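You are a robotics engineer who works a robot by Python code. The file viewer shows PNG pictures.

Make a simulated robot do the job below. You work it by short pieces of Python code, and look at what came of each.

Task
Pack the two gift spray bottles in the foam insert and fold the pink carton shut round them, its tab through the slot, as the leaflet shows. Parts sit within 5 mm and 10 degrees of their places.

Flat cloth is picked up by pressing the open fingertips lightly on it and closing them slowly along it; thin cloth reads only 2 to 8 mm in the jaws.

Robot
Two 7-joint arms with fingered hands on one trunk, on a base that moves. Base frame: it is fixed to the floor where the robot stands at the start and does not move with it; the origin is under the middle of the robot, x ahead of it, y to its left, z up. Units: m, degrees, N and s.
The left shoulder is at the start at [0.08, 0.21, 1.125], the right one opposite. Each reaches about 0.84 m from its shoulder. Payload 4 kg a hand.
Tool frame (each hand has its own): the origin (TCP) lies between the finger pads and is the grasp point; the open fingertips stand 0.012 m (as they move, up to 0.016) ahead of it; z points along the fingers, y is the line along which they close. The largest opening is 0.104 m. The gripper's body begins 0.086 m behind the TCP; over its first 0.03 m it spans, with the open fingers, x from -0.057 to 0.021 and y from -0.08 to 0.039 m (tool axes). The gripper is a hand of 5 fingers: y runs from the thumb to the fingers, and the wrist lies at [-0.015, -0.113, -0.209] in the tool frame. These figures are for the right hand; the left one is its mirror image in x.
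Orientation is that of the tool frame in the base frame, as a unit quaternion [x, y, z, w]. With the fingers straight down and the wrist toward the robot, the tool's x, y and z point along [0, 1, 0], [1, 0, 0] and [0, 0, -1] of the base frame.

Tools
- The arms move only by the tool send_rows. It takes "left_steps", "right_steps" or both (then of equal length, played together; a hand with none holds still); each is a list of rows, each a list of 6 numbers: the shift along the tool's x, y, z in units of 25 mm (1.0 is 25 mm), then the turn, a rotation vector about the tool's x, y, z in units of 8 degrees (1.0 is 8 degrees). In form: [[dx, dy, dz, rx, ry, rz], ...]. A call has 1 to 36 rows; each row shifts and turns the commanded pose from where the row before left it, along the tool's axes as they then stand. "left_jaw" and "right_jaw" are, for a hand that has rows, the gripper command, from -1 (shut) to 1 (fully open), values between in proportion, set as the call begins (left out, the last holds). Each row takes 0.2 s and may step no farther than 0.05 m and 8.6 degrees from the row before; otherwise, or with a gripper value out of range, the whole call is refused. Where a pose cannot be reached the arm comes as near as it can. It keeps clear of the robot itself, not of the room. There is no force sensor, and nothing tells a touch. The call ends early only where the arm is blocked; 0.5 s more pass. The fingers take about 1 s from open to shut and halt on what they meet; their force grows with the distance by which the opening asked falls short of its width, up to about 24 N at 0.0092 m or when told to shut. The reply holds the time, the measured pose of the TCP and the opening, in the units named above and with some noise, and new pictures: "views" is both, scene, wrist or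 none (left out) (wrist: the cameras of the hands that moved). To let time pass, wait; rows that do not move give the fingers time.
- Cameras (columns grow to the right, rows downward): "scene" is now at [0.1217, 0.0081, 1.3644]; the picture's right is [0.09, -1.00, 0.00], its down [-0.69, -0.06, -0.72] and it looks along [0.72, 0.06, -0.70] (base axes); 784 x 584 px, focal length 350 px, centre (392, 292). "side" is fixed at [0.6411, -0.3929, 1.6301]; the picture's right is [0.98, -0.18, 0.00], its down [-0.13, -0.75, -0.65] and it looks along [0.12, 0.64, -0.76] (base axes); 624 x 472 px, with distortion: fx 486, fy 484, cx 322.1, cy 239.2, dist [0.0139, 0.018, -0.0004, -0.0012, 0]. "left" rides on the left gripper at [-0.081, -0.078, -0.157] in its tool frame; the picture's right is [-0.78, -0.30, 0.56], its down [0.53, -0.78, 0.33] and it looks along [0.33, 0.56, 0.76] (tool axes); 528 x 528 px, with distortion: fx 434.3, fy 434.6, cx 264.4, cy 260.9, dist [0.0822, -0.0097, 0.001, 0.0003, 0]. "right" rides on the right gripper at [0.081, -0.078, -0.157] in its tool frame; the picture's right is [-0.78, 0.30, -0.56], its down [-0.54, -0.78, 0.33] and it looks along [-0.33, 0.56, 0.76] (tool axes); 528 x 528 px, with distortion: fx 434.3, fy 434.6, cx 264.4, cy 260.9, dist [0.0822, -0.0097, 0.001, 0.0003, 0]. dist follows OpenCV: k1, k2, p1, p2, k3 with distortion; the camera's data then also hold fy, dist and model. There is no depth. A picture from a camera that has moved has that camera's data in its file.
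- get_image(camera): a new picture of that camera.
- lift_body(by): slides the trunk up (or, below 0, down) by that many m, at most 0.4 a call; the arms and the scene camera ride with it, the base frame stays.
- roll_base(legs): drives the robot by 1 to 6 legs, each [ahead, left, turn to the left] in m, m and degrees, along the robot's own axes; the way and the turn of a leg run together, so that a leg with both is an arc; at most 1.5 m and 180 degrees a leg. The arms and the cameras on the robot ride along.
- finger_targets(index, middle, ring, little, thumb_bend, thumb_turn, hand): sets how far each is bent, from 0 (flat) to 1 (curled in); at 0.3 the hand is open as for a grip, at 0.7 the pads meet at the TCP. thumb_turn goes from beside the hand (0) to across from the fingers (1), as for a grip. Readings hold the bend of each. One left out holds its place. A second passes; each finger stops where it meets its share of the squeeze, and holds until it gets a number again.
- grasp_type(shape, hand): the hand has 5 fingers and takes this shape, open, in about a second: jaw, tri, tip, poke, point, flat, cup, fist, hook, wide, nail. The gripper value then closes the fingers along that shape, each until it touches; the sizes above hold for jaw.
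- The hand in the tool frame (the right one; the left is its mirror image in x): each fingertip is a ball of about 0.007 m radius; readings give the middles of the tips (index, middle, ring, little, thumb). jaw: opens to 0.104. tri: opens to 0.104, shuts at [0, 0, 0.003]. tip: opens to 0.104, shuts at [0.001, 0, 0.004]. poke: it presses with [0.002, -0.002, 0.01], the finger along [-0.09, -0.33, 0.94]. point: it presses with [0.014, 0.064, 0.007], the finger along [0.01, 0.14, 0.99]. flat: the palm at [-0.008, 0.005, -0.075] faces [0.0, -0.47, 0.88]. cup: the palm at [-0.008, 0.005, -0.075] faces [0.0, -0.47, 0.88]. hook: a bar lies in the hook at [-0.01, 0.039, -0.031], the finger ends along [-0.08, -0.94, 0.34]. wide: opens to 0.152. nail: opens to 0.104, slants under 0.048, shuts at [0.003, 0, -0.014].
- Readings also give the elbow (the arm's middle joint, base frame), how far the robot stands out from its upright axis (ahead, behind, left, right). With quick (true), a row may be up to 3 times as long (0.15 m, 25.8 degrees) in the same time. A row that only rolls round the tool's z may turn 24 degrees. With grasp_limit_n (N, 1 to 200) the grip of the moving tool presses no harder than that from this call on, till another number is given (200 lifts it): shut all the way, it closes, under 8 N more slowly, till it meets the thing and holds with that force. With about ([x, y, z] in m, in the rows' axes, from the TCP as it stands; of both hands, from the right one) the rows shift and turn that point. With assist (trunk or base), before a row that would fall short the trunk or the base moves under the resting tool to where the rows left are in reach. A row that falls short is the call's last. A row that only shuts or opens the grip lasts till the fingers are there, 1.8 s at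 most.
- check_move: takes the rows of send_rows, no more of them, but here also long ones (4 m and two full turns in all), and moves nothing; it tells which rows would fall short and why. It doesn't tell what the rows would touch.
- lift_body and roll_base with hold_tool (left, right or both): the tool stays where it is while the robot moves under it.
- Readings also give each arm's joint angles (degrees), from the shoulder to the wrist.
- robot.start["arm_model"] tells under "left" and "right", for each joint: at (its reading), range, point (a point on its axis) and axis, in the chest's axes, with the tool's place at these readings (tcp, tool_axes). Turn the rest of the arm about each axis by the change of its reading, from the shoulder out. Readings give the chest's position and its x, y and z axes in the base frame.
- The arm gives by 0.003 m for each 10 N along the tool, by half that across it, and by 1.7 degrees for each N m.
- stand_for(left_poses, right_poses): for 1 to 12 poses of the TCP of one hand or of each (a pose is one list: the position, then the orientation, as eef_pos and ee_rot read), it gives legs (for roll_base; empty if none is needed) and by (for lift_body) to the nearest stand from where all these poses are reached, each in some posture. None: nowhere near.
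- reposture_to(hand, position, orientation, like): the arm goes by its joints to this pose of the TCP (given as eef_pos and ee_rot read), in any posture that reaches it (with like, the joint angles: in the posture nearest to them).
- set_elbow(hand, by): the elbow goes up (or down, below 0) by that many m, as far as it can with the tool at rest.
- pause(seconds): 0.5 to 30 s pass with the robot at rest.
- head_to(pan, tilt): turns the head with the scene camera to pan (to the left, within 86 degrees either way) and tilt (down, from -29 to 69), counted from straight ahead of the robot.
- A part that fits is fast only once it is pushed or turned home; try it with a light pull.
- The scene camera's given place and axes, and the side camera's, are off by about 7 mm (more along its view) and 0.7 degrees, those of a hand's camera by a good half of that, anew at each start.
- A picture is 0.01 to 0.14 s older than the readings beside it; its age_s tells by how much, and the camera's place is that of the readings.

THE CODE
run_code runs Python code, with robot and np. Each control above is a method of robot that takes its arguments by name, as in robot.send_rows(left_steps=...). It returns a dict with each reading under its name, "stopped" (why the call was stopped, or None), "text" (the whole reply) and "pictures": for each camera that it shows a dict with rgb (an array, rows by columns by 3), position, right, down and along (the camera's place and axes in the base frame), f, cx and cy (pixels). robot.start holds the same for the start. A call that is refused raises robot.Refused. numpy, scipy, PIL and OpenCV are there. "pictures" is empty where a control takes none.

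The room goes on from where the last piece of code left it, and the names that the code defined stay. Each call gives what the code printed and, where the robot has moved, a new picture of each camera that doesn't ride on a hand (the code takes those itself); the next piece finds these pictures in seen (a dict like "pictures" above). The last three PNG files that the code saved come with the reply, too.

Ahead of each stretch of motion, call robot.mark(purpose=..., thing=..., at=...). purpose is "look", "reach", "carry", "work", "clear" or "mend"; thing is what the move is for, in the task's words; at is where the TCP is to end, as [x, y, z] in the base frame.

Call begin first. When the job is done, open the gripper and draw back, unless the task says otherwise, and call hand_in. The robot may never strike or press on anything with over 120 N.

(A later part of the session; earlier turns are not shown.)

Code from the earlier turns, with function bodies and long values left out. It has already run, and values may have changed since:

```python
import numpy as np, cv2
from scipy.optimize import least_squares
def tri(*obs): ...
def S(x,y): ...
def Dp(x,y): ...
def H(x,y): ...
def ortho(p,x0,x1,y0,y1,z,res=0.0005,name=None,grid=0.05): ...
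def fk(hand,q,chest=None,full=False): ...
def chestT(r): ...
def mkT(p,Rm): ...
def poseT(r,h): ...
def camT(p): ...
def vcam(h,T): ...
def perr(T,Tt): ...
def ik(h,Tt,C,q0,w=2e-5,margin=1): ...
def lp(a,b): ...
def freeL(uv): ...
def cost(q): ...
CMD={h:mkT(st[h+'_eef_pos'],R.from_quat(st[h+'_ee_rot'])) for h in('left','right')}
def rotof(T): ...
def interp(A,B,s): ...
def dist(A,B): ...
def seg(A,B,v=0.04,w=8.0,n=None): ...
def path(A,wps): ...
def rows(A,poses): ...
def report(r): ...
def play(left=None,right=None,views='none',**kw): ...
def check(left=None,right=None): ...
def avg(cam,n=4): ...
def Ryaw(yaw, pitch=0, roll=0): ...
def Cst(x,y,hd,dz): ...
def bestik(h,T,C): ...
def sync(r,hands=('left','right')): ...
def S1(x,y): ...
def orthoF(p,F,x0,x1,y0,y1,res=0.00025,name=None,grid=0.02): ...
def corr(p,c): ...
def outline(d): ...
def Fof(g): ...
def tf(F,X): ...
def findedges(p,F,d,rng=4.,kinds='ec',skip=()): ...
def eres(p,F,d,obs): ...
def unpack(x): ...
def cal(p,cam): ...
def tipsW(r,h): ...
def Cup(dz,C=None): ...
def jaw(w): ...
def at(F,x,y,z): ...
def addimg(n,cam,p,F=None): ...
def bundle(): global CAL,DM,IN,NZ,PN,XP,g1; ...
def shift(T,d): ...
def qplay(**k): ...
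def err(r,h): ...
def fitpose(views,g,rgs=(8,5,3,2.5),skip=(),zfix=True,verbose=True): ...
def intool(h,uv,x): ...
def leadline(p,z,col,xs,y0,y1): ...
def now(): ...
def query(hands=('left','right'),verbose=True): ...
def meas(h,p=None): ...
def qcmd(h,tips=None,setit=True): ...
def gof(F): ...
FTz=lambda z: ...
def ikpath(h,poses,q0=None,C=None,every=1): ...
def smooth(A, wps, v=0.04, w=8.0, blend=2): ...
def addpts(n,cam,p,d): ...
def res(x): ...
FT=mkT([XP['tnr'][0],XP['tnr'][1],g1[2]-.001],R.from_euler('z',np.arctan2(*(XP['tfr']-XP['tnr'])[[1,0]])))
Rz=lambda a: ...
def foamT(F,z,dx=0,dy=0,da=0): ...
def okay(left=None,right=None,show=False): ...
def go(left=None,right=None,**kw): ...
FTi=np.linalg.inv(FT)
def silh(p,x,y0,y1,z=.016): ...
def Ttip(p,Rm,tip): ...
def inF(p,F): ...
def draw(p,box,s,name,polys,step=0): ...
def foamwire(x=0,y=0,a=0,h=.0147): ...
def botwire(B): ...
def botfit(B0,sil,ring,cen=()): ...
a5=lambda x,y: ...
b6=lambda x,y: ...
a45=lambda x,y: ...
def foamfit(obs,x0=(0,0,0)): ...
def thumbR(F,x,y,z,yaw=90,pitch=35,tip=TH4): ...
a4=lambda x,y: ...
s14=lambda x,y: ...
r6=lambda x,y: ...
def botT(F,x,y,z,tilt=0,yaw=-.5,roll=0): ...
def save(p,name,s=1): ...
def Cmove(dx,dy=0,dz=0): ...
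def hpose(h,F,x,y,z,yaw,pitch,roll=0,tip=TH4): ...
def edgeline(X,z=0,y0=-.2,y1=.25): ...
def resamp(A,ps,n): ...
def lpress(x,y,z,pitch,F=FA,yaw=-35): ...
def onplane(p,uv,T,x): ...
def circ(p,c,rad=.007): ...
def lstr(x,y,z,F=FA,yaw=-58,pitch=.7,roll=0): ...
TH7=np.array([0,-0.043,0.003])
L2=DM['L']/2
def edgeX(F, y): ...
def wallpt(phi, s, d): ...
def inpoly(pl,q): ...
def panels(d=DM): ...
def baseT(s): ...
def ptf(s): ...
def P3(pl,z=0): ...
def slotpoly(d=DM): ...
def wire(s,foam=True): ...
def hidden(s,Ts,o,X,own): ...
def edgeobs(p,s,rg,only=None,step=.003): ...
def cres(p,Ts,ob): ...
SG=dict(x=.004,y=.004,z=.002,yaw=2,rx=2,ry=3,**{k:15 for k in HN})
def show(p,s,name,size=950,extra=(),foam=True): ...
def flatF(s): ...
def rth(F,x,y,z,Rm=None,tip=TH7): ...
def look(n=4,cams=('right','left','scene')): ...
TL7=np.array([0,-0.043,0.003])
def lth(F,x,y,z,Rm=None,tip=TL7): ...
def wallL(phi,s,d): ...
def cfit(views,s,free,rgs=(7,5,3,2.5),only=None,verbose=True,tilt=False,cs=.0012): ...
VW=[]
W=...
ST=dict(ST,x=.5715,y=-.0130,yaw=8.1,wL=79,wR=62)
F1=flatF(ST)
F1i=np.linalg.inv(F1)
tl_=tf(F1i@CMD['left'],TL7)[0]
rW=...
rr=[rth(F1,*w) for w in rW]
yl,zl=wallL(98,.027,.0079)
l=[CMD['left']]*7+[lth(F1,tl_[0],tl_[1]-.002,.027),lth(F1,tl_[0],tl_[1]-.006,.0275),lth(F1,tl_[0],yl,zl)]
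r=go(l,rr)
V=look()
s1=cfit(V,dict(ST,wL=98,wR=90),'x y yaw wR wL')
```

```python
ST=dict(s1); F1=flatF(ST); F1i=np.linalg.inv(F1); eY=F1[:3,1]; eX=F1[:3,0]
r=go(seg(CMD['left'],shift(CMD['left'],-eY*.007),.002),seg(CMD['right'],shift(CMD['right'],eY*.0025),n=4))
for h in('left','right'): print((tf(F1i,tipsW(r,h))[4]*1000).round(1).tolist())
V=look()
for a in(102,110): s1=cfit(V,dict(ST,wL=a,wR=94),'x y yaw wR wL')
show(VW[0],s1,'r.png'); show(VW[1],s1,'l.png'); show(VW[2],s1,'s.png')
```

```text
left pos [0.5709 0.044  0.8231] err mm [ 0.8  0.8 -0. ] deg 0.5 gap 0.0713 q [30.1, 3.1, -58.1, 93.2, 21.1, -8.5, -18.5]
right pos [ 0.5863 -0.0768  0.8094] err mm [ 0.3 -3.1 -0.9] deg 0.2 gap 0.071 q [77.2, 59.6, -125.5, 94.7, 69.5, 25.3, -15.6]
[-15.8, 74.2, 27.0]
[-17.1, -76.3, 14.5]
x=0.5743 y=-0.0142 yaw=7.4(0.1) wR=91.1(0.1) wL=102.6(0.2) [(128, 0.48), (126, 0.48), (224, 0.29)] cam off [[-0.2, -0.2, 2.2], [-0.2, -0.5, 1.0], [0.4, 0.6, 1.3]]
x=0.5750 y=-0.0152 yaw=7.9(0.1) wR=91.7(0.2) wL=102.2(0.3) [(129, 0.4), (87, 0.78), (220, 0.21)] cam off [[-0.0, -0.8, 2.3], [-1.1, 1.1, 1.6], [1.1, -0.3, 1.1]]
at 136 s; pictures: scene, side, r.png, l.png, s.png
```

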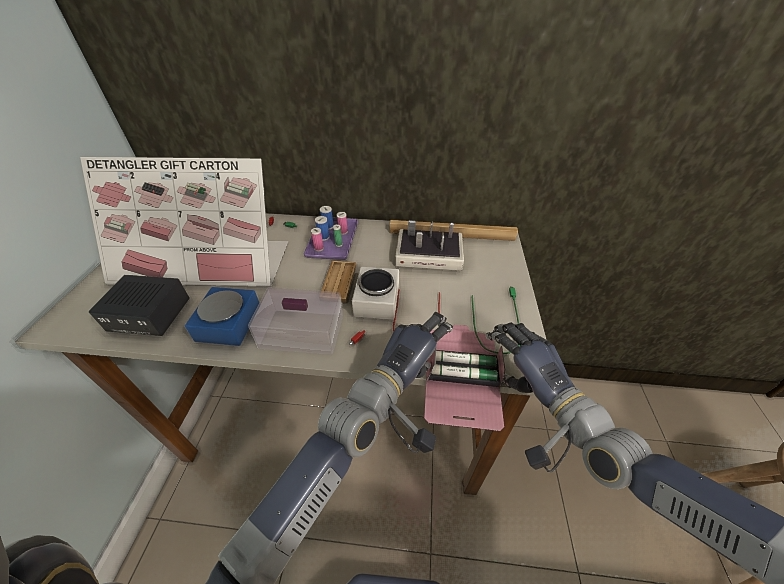

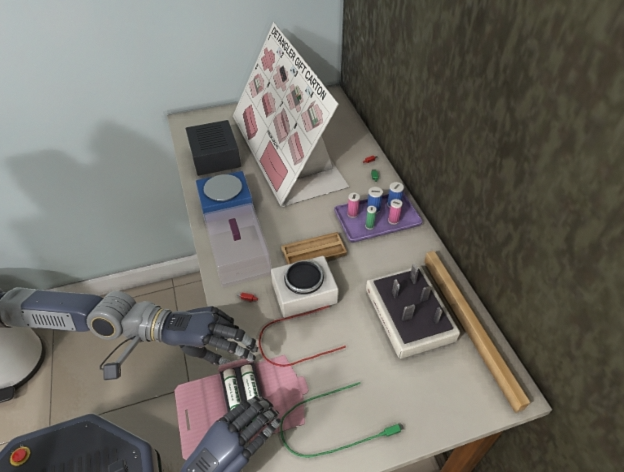

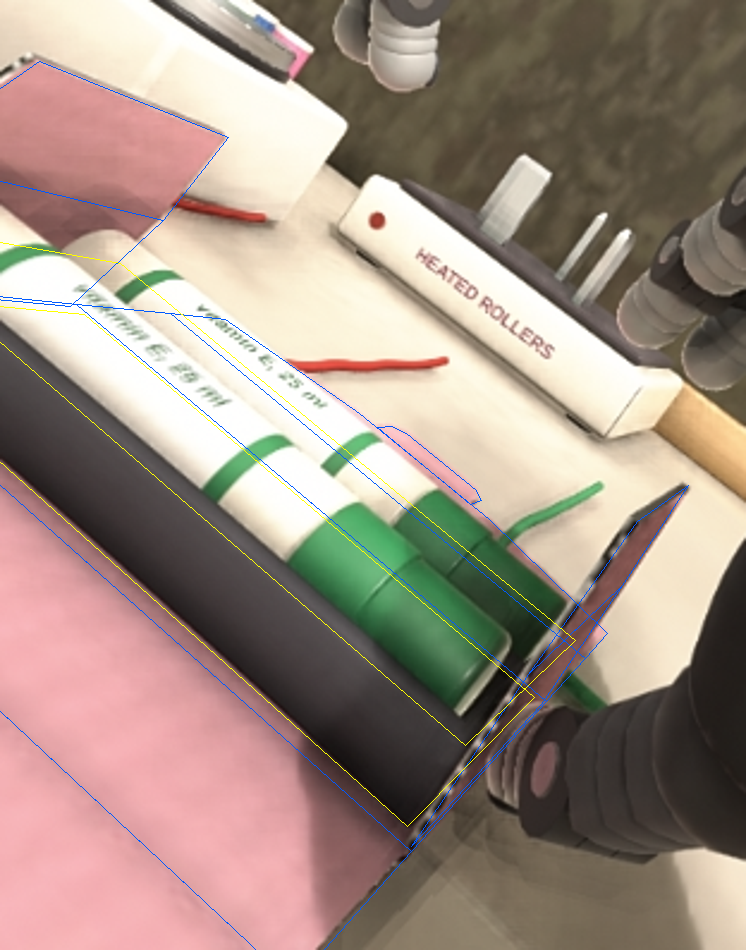

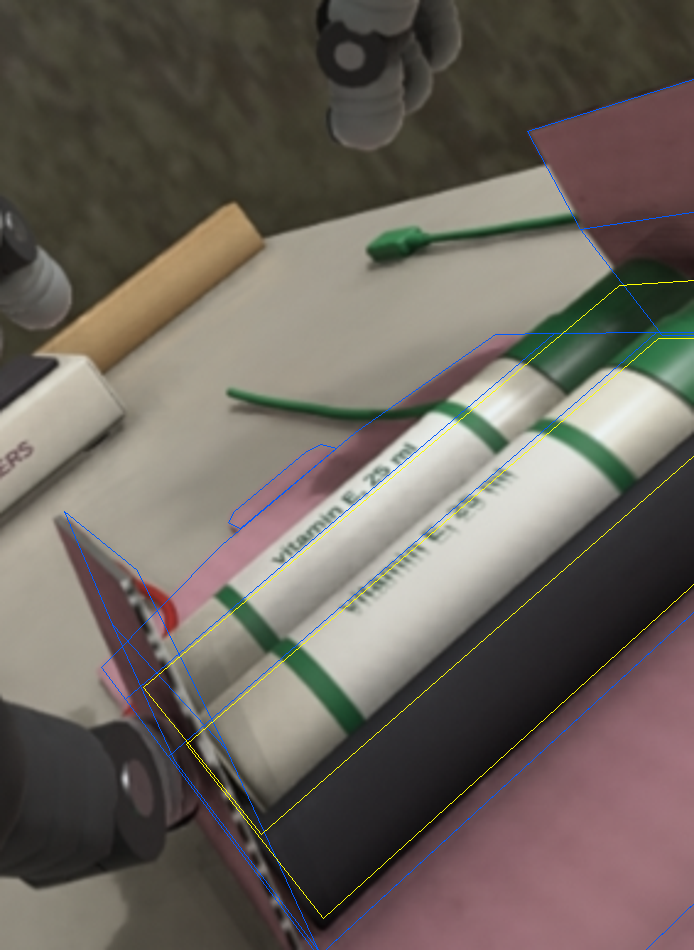

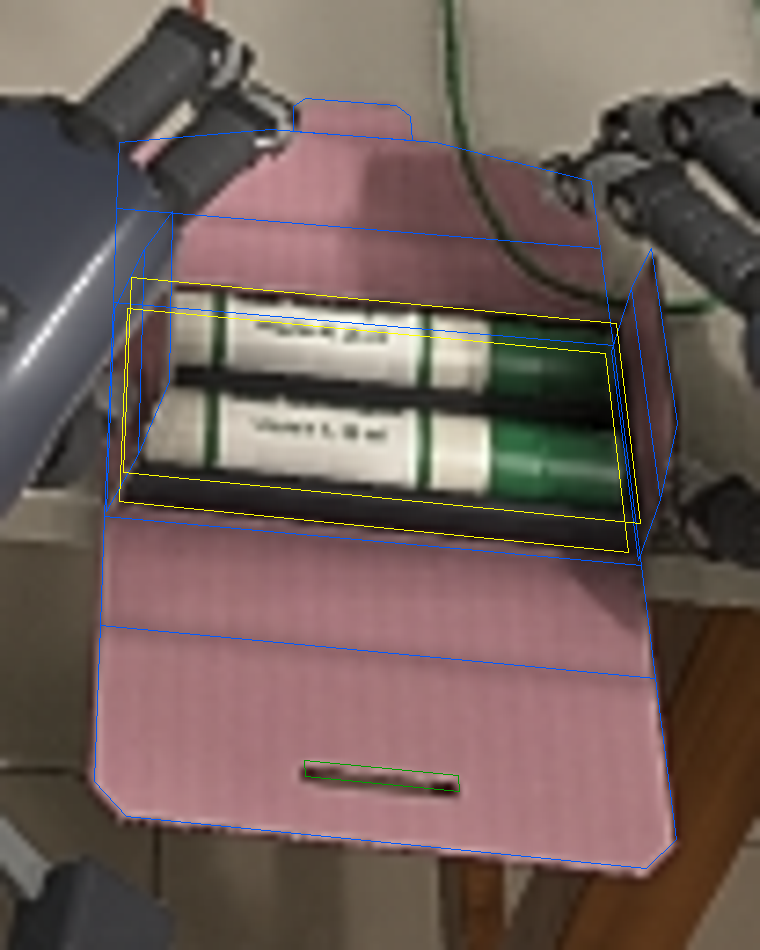

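```python
ST=dict(s1,x=.5745,y=-.0146,yaw=7.7); F1=flatF(ST); F1i=np.linalg.inv(F1)
print(tf(F1i@CMD['left'],TL7)*1000,tf(F1i@CMD['right'],TH7)*1000)
XT=-.016
rr=[rth(F1,XT,-L2-u,z) for u,z in((.009,.015),(.016,.015),(.025,.018),(.032,.029),(.0355,.042))]
l=[lth(F1,XT,L2+u,z) for u,z in((.006,.027),(.016,.026),(.026,.027),(.033,.033),(.0355,.042))]
robot.mark(purpose='reach',thing='both dust flaps of the pink carton',at=[float(x) for x in rr[-1][:3,3]])
r=go(l,rr)
for h in('left','right'): print((tf(F1i,tipsW(r,h))[4]*1000).round(1).tolist())
V=look()
for a in(62,70): s1=cfit(V,dict(ST,wL=a,wR=62),'x y yaw wR wL')
show(VW[0],s1,'r.png'); show(VW[1],s1,'l.png'); show(VW[2],s1,'s.png')
```

```text
[[-18.7599  70.2209  27.8367]] [[-18.2303 -73.2223  15.    ]]
left pos [0.5684 0.0795 0.8373] err mm [ 0.5 -0.3  0. ] deg 0.4 gap 0.0712 q [47.1, 0.3, -66.1, 97.7, 46.3, -16.0, -45.5]
right pos [ 0.5925 -0.1062  0.8358] err mm [-0.2  0.5 -1.5] deg 0.1 gap 0.0701 q [78.5, 67.8, -125.8, 97.1, 69.4, 26.8, -8.6]
[-15.9, 106.4, 42.1]
[-15.7, -106.3, 40.2]
x=0.5737 y=-0.0142 yaw=7.5(0.1) wR=67.8(0.2) wL=61.3(0.3) [(113, 0.44), (86, 0.15), (264, 0.21)] cam off [[0.3, -1.5, -1.6], [-0.1, 0.5, -0.4], [-0.2, 0.9, 1.0]]
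x=0.5737 y=-0.0143 yaw=7.6(0.1) wR=67.8(0.2) wL=72.1(0.2) [(114, 0.44), (107, 0.2), (282, 0.21)] cam off [[0.3, -1.5, -1.6], [-0.0, 0.5, -0.4], [-0.2, 1.0, 1.1]]
at 137 s; pictures: scene, side, r.png, l.png, s.png
```

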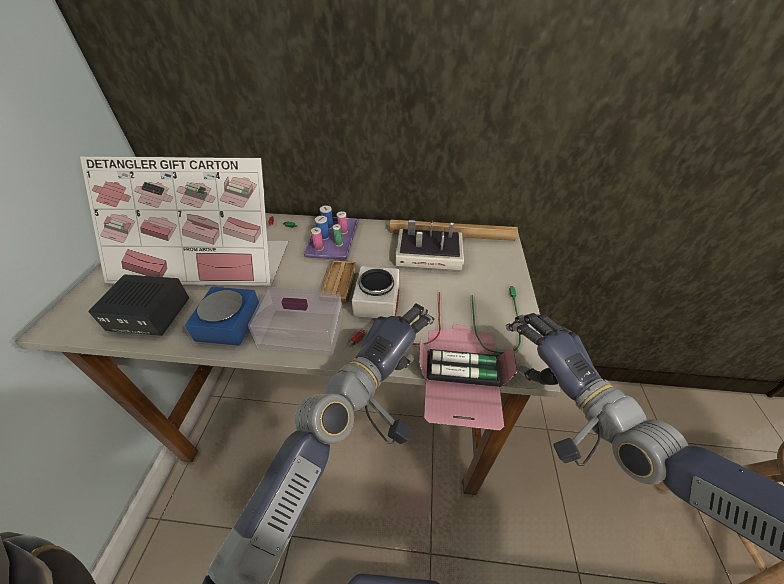

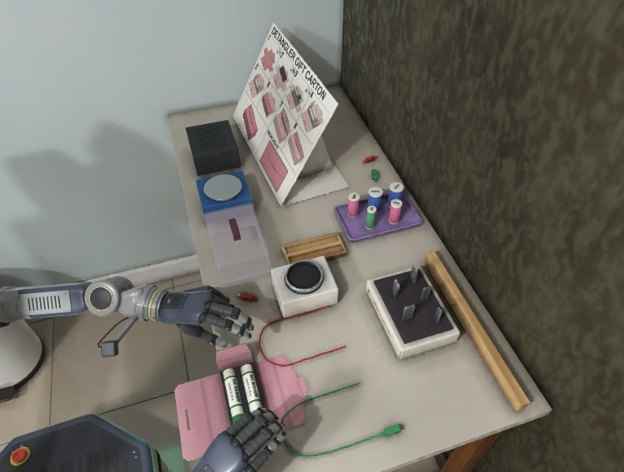

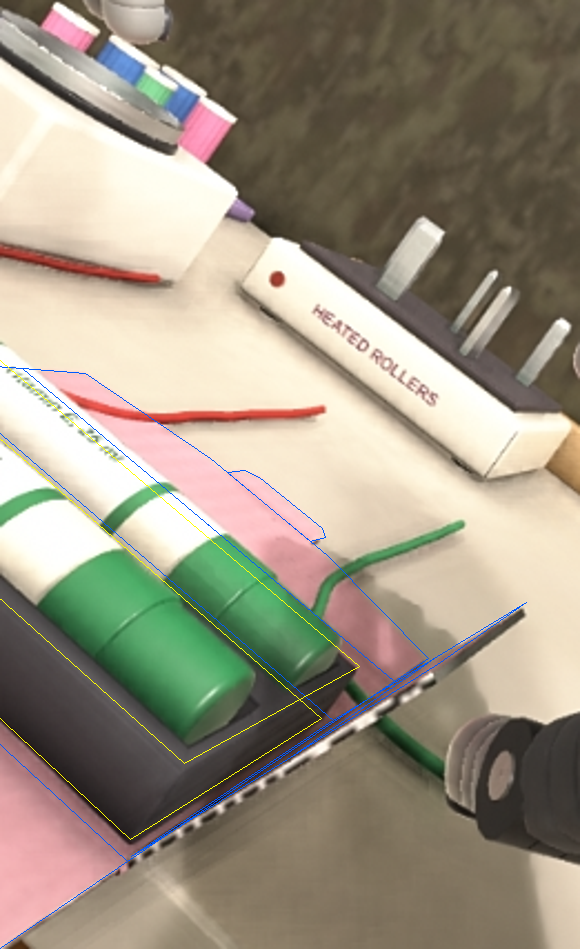

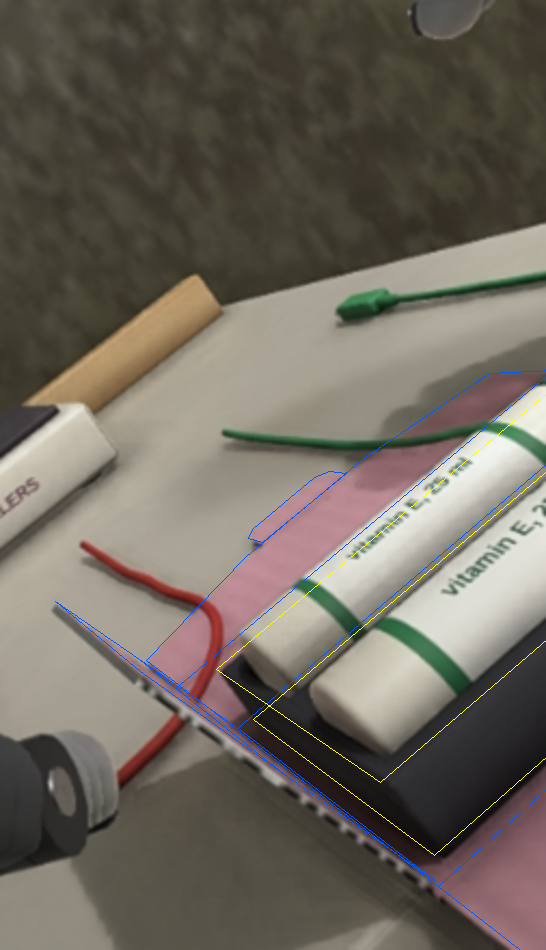

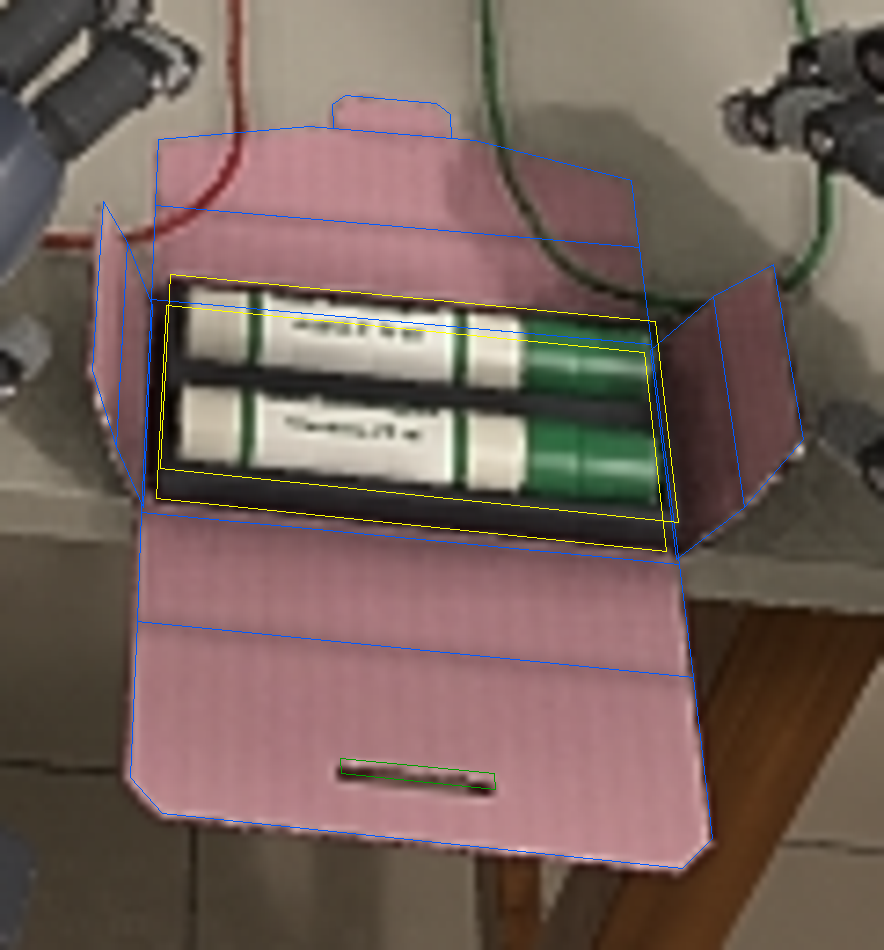

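```python
ST=dict(s1); F1=flatF(ST); F1i=np.linalg.inv(F1)
def flapP(phi,th,a,d,H=.030):
    p,q=np.radians(phi),np.radians(phi+th); return H*np.cos(p)+a*np.cos(q)+d*np.sin(q),H*np.sin(p)+a*np.sin(q)-d*np.cos(q)
W=[flapP(*w) for w in((69,0,.022,.009),(77,7,.0225,.008),(85,15,.022,.008),(92,25,.021,.008),(96,38,.0195,.009),(97,52,.018,.010),(97,68,.017,.0112),(96,82,.0165,.012))]
print((np.array(W)*1000).round(1).tolist())
XT=-.012
rr=[rth(F1,XT,-L2-u,z+.0008) for u,z in W]; l=[lth(F1,XT,L2+u,z) for u,z in W]
robot.mark(purpose='work',thing='fold both dust flaps in',at=[float(x) for x in rr[-1][:3,3]])
r=go(l,rr); print(r['t'])
for h in('left','right'): print((tf(F1i,tipsW(r,h))[4]*1000).round(1).tolist())
V=look(3)
s1=cfit(V,dict(ST,wL=95,wR=95,dL=82,dR=82),'x y yaw wR wL dL dR')
show(VW[0],s1,'r.png'); show(VW[1],s1,'l.png'); show(VW[2],s1,'s.png')
```

```text
[[27.0, 45.3], [17.1, 50.8], [6.7, 52.9], [-3.5, 52.3], [-10.2, 50.1], [-13.9, 47.6], [-17.2, 45.0], [-19.2, 42.4]]
left pos [0.5784 0.0266 0.8376] err mm [-0.1  0.1 -0.1] deg 0.6 gap 0.0697 q [14.2, 6.5, -46.8, 93.5, -8.7, -11.6, 13.3]
right pos [ 0.5885 -0.0541  0.8385] err mm [ 0.1 -2.5  0. ] deg 0.1 gap 0.0687 q [78.6, 54.5, -118.3, 99.8, 76.4, 15.2, -27.0]
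139.3
[-12.9, 51.1, 43.6]
[-12.3, -53.6, 44.1]
x=0.5727 y=-0.0143 yaw=7.1(0.1) wR=96.1(0.4) wL=99.1(0.7) dL=76.1(1.2) dR=71.9(0.7) [(105, 0.23), (90, 0.23), (211, 0.36)] cam off [[0.4, 0.5, 0.3], [0.9, -0.9, -2.2], [-1.3, 0.4, 0.8]]
at 139 s; pictures: scene, side, r.png, l.png, s.png
```

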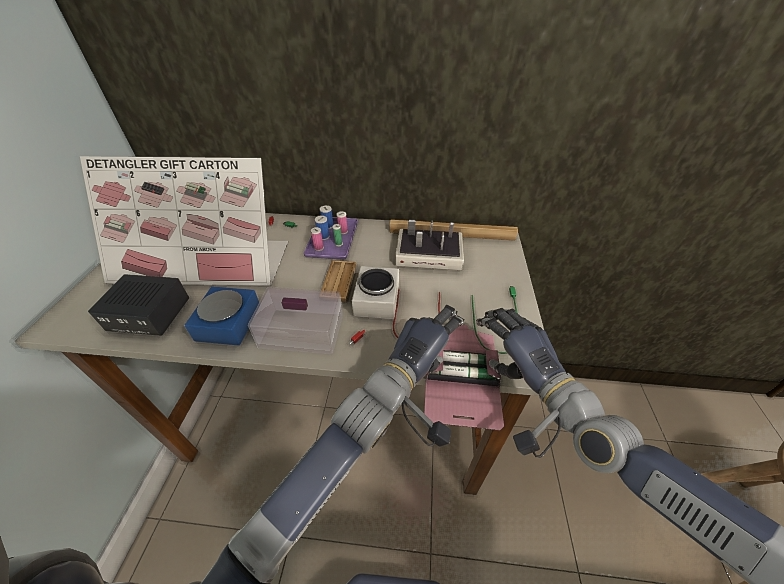

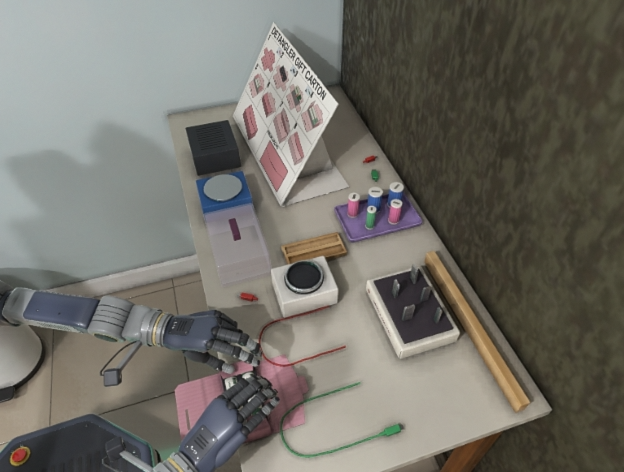

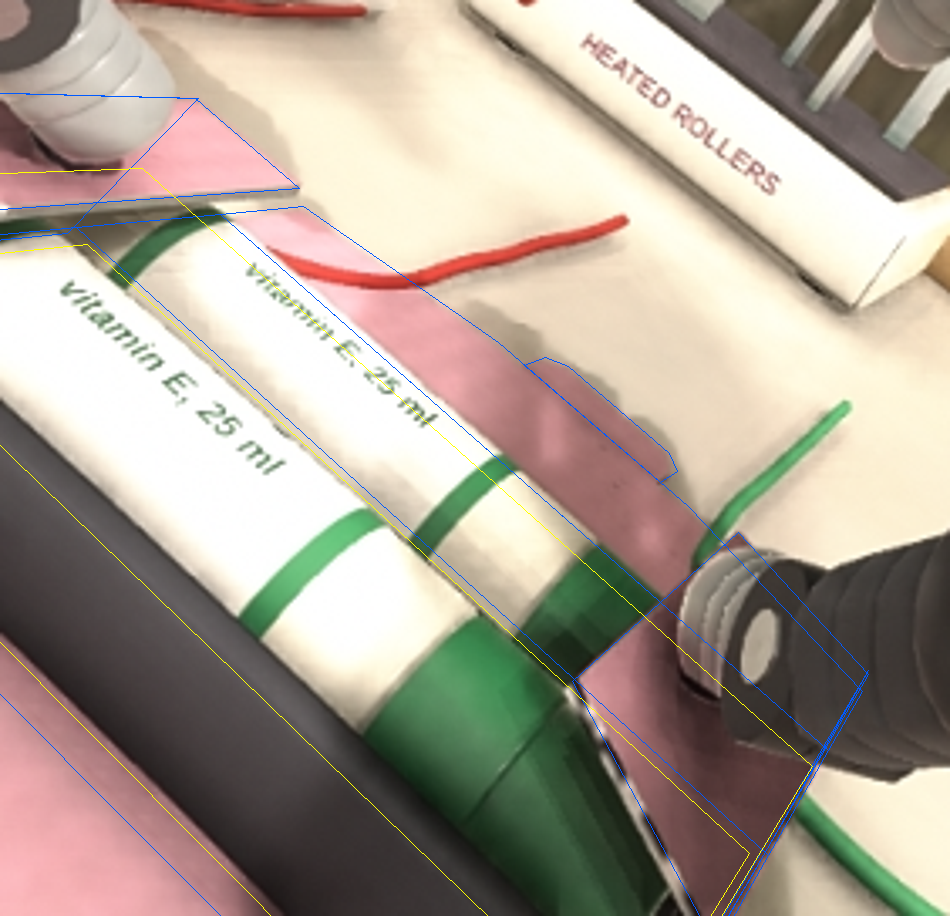

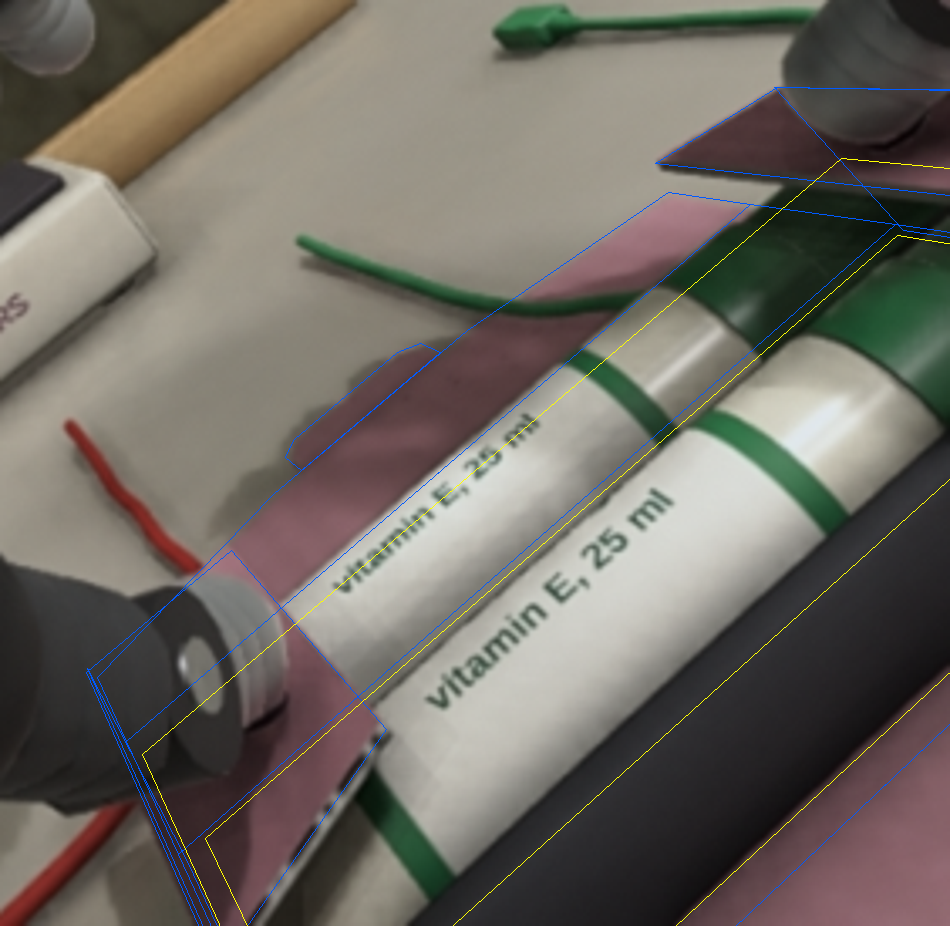

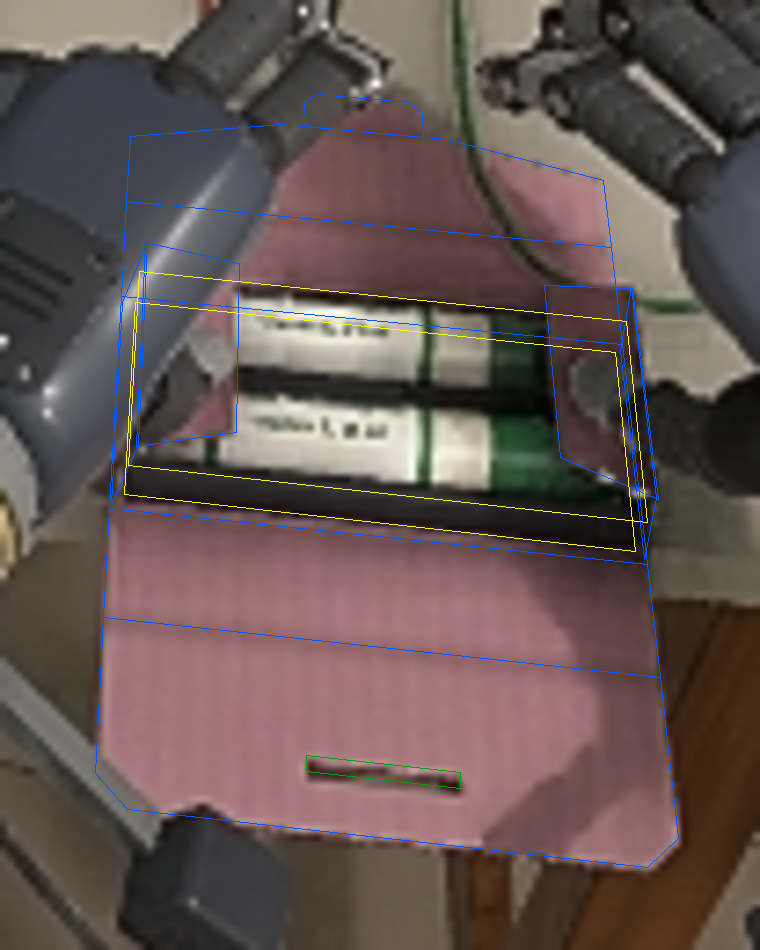

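```python
ST=dict(s1); F1=flatF(ST); F1i=np.linalg.inv(F1); eY=F1[:3,1]; eX=F1[:3,0]; eZ=np.array([0,0,1.])
r=go(seg(CMD['left'],shift(CMD['left'],eY*.002-eZ*.005),n=3),seg(CMD['right'],shift(CMD['right'],-eY*.001-eZ*.006),n=3)); t0=r['t']
for h in('left','right'): print((tf(F1i,tipsW(r,h))[4]*1000).round(1).tolist())
r=robot.pause(seconds=8); print(t0,r['t'])
V=look(3)
s1=cfit(V,dict(ST,wL=96,wR=95,dL=90,dR=90),'x y yaw wR wL dL dR')
show(VW[0],s1,'r.png'); show(VW[1],s1,'l.png'); show(VW[2],s1,'s.png')
```

```text
left pos [0.5778 0.0278 0.8328] err mm [-0.5 -0.7  0.1] deg 0.3 gap 0.0716 q [15.8, 6.0, -47.9, 93.0, -6.9, -10.5, 11.4]
right pos [ 0.5892 -0.0529  0.8347] err mm [ 0.6 -0.3  2.2] deg 0.2 gap 0.0713 q [77.9, 54.8, -119.3, 98.7, 75.3, 16.8, -25.5]
[-12.6, 52.1, 38.7]
[-11.5, -51.5, 38.9]
140.4 148.4
x=0.5726 y=-0.0146 yaw=7.2(0.1) wR=91.8(0.6) wL=93.6(0.6) dL=93.9(0.8) dR=96.7(0.9) [(78, 0.2), (79, 0.22), (203, 0.3)] cam off [[0.0, 0.2, -0.6], [1.3, -0.3, -1.6], [-1.4, 0.1, 0.9]]
at 148 s; pictures: scene, side, r.png, l.png, s.png
```

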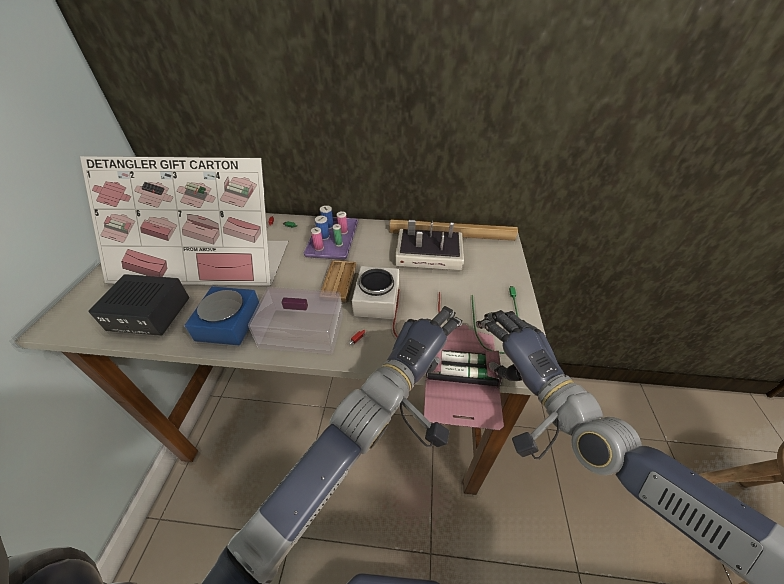

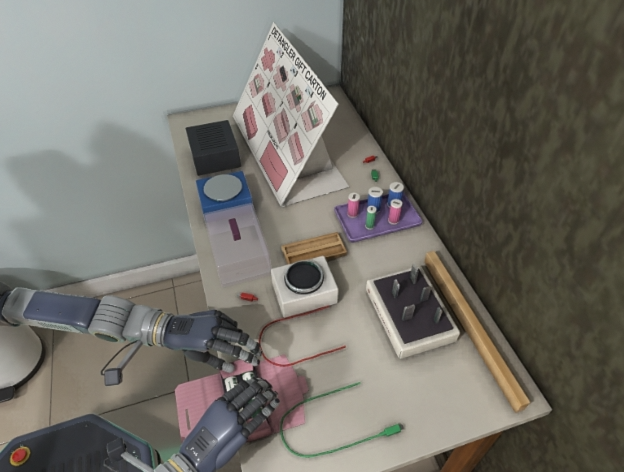

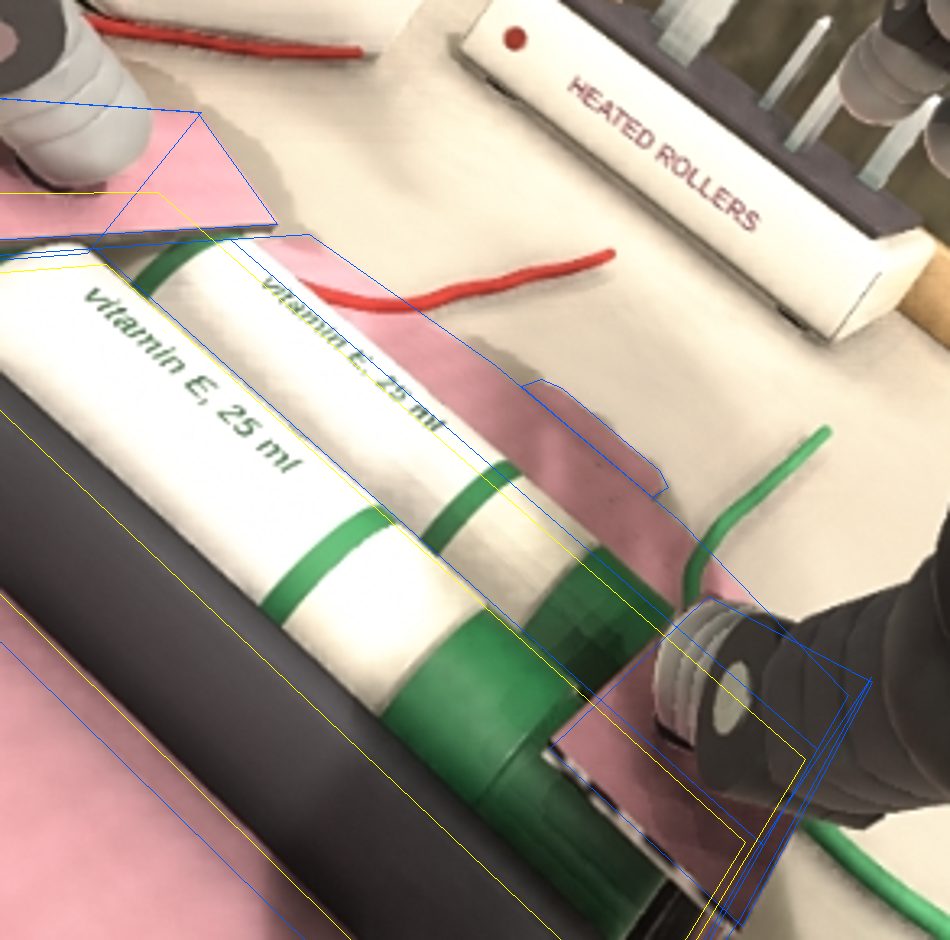

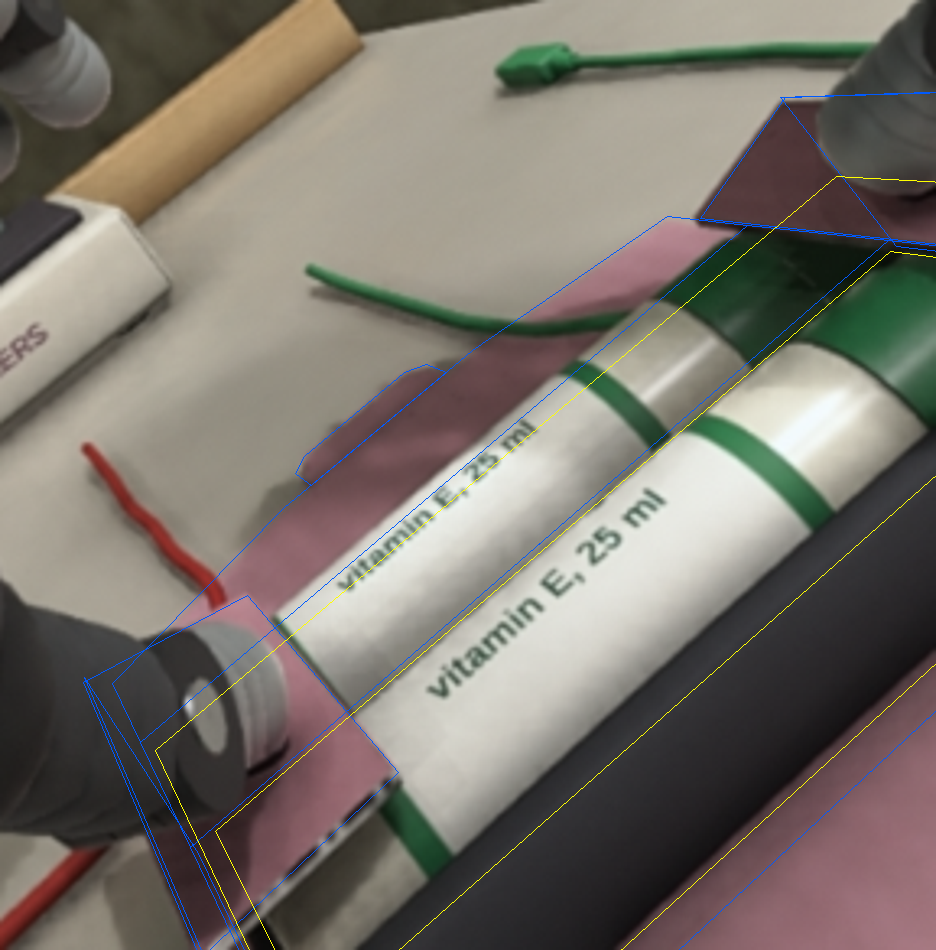

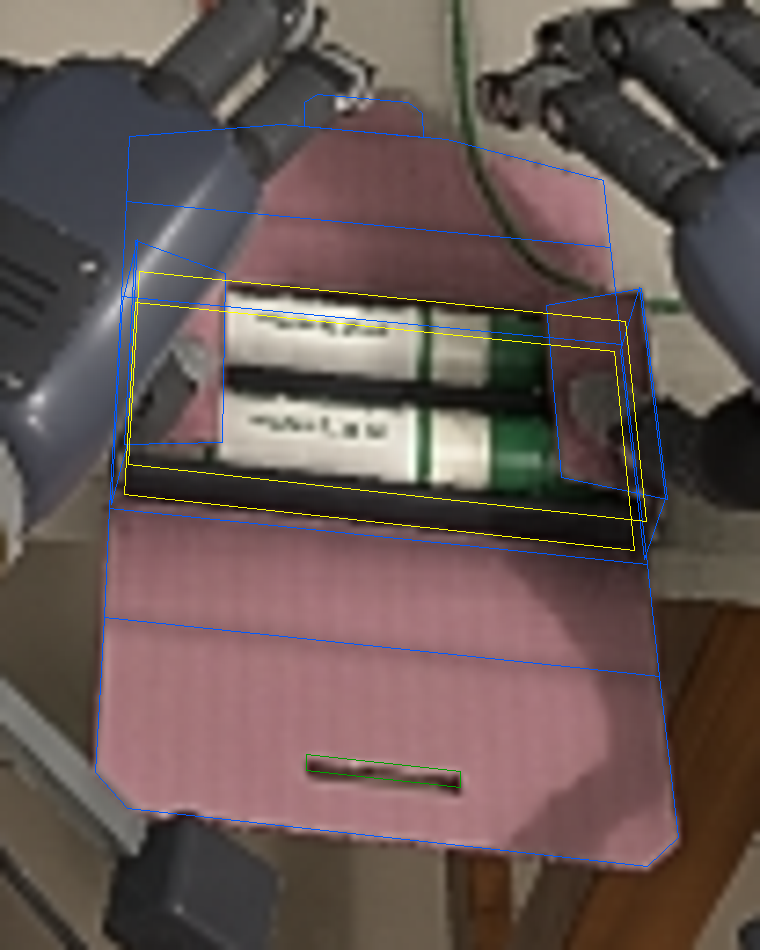

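```python
ST=dict(s1); F1=flatF(ST); F1i=np.linalg.inv(F1)
W=[(-.012,-.014,.048),(-.010,-.001,.053),(-.007,.014,.047),(-.004,.024,.034),(-.002,.024,.020)]
rr=[rth(F1,x,-L2-u,z) for x,u,z in W]; l=[lth(F1,x,L2+u,z) for x,u,z in W]
robot.mark(purpose='reach',thing='end walls of the pink carton (to slide it)',at=[float(x) for x in rr[-1][:3,3]])
r=go(l,rr); print(r['t'])
V=look(3)
for a in(62,72,82): s1=cfit(V,dict(ST,wL=76,wR=74,dL=a,dR=a),'x y yaw wR wL dL dR')
show(VW[0],s1,'r.png'); show(VW[1],s1,'l.png'); show(VW[2],s1,'s.png')
```

```text
left pos [0.5811 0.0695 0.8149] err mm [-1.2 -1.  -0.4] deg 0.4 gap 0.0699 q [48.3, 7.6, -75.4, 91.6, 31.6, -7.4, -24.3]
right pos [ 0.6017 -0.0937  0.815 ] err mm [-0.6 -0.2 -0.3] deg 0.2 gap 0.0686 q [74.9, 64.3, -125.5, 92.7, 69.5, 27.8, -10.0]
150.0
x=0.5730 y=-0.0147 yaw=7.2(0.1) wR=73.1(0.3) wL=71.5(0.2) dL=75.2(0.6) dR=72.4(0.9) [(94, 0.29), (112, 0.23), (278, 0.23)] cam off [[1.0, 0.6, 0.5], [-0.6, -0.9, -1.7], [-0.4, 0.4, -0.0]]
x=0.5730 y=-0.0147 yaw=7.2(0.1) wR=73.1(0.3) wL=71.5(0.2) dL=75.2(0.6) dR=72.6(0.9) [(95, 0.29), (113, 0.23), (278, 0.23)] cam off [[1.0, 0.6, 0.5], [-0.5, -0.9, -1.7], [-0.4, 0.4, -0.0]]
x=0.5732 y=-0.0146 yaw=7.1(0.1) wR=73.2(0.3) wL=71.5(0.2) dL=83.7(0.9) dR=70.8(1.1) [(91, 0.35), (100, 0.29), (275, 0.23)] cam off [[0.8, 0.5, 1.1], [-0.6, -0.8, -1.8], [-0.3, 0.4, 0.0]]
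at 150 s; pictures: scene, side, r.png, l.png, s.png
```

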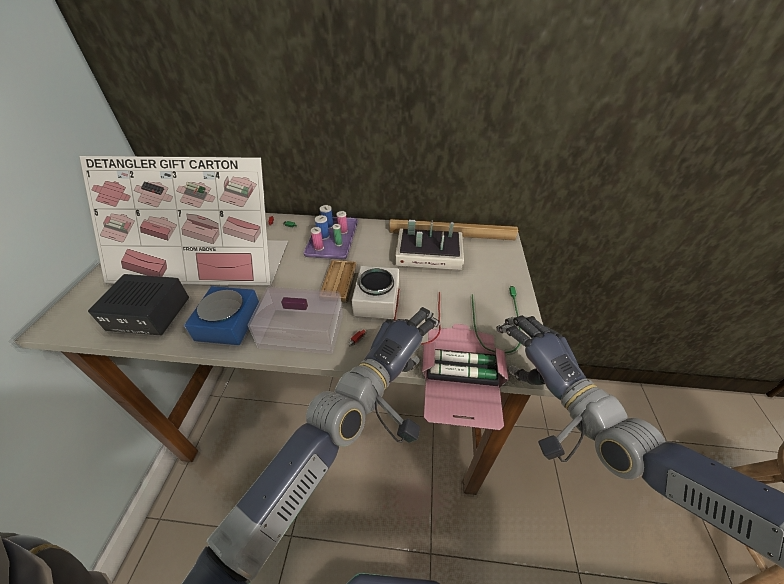

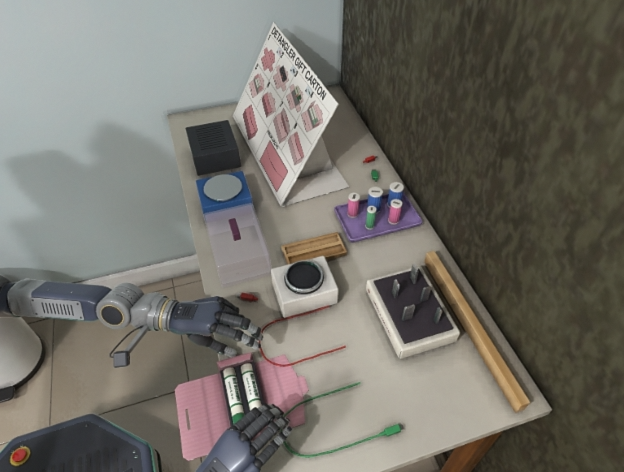

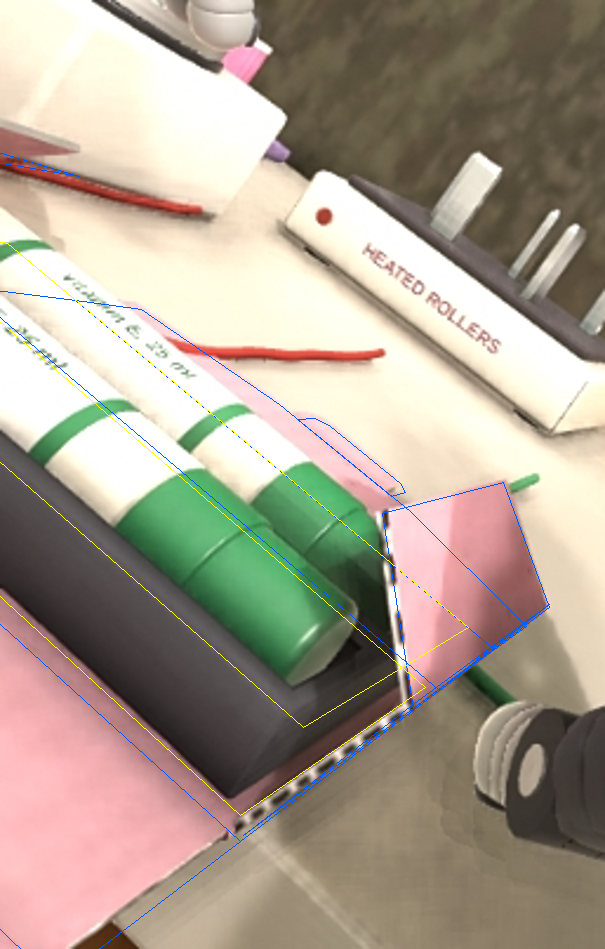

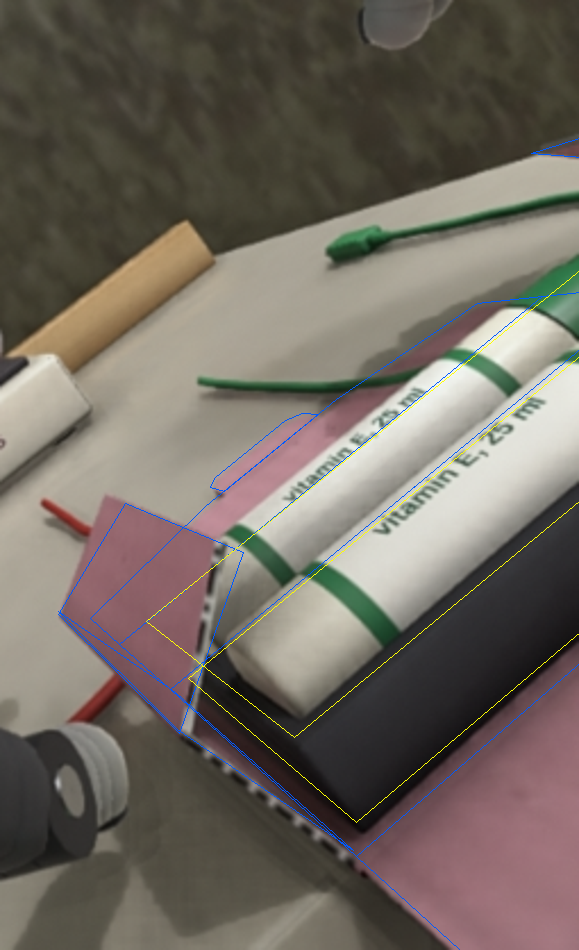

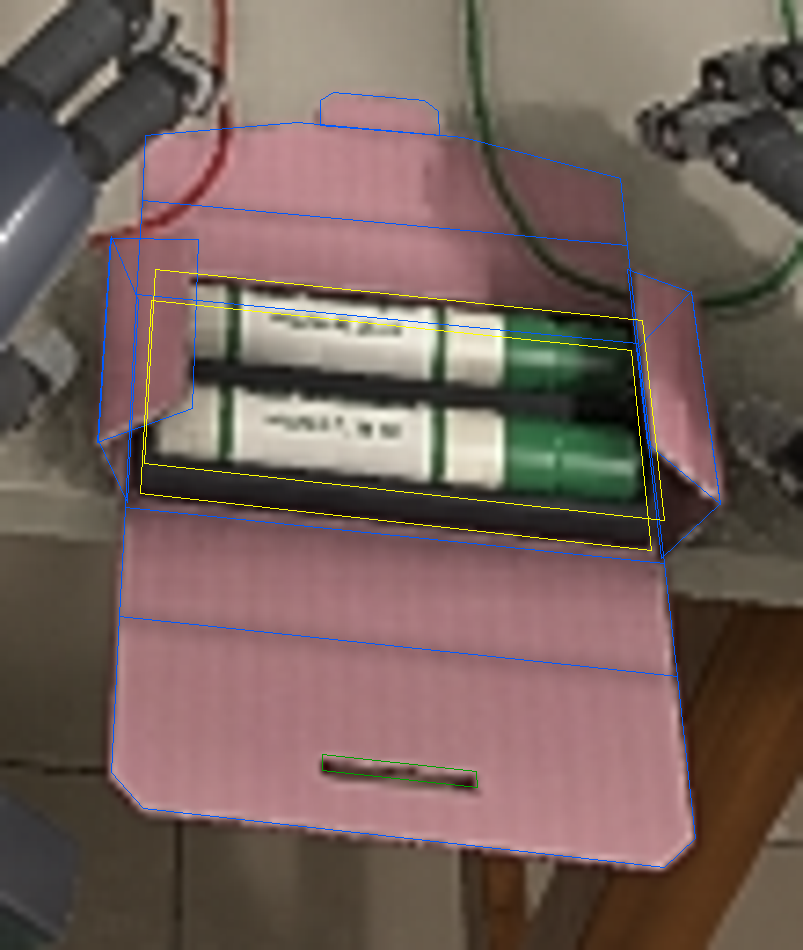

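```python
ST=cfit(V,dict(ST,wL=72,wR=73,dL=74,dR=72),'x y yaw wR wL dL dR'); F1=flatF(ST); F1i=np.linalg.inv(F1)
def tabF(X,Y,a=0): 
    F=FT@mkT([X,Y,0],Rz(a)); F[2,3]=.7604; return F
print((FTi@F1)[:2,3])
Fm=tabF(.036,.085); F2=tabF(.051,.058)
us=(.017,.010,.006,.0032)
rr=[rth(F1,-.002,-L2-u,.020) for u in us]; l=[lth(F1,-.002,L2+u,.020) for u in us]
Fs=smooth(F1,[(Fm,.018,8),(F2,.008,8)],blend=1); Fs=[interp(F1,Fs[0],.35)]+Fs
rr2=[F@F1i@rr[-1] for F in Fs]; l2=[F@F1i@l[-1] for F in Fs]
print(len(Fs),okay(l+l2,rr+rr2,show=True),ikpath('left',l+l2),ikpath('right',rr+rr2))
robot.mark(purpose='carry',thing='pink carton (to the table corner)',at=[float(x) for x in rr2[-1][:3,3]])
r=go(l+l2,rr+rr2)
F2i=np.linalg.inv(F2)
for h in('left','right'): print((tf(F2i,tipsW(r,h))[4]*1000).round(1).tolist())
V=look(3); g=gof(F2)
s1=cfit(V,dict(ST,x=g[0],y=g[1],yaw=np.degrees(g[3]),wL=96,wR=96),'x y yaw wR wL dL dR',rgs=(10,7,5,3,2.5)); print((FTi@flatF(s1))[:2,3])
show(VW[0],s1,'r.png'); show(VW[1],s1,'l.png'); show(VW[2],s1,'s.png')
```

```text
x=0.5730 y=-0.0147 yaw=7.2(0.1) wR=73.1(0.3) wL=71.5(0.2) dL=75.2(0.6) dR=72.5(0.9) [(94, 0.29), (111, 0.22), (278, 0.23)] cam off [[1.0, 0.5, 0.5], [-0.5, -0.9, -1.7], [-0.4, 0.4, -0.0]]
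[0.0285 0.1855]
every row is in reach
11 True (array([-52.,  21.,  17.,  71., -65.,  -8.,  59.]), array([0., 0.]), array([0.1446, 0.1592, 0.8372])) (array([  71.,   77., -133.,   77.,   61.,   44.,   17.]), array([0., 0.]), array([ 0.279 , -0.4575,  1.0718]))
left pos [ 0.6234 -0.0713  0.8133] err mm [-0.9  2.1 -2. ] deg 0.2 gap 0.0699 q [-54.4, 20.5, 19.4, 71.2, -66.0, -7.2, 59.2]
right pos [ 0.6394 -0.1975  0.8149] err mm [-1.1 -1.6 -0.4] deg 0.3 gap 0.0711 q [72.2, 76.2, -131.7, 77.4, 57.7, 42.7, 17.8]
[-3.1, 76.8, 17.5]
[-3.2, -76.3, 19.7]
x=0.6118 y=-0.1379 yaw=7.6(0.1) wR=94.0(0.2) wL=101.2(0.2) dL=71.6(0.4) dR=71.3(0.4) [(146, 0.36), (136, 0.3), (235, 0.26)] cam off [[1.0, -0.0, 0.1], [0.9, -0.5, -2.1], [-1.9, 0.5, 0.5]]
[0.0501 0.0581]
at 154 s; pictures: scene, side, r.png, l.png, s.png
```

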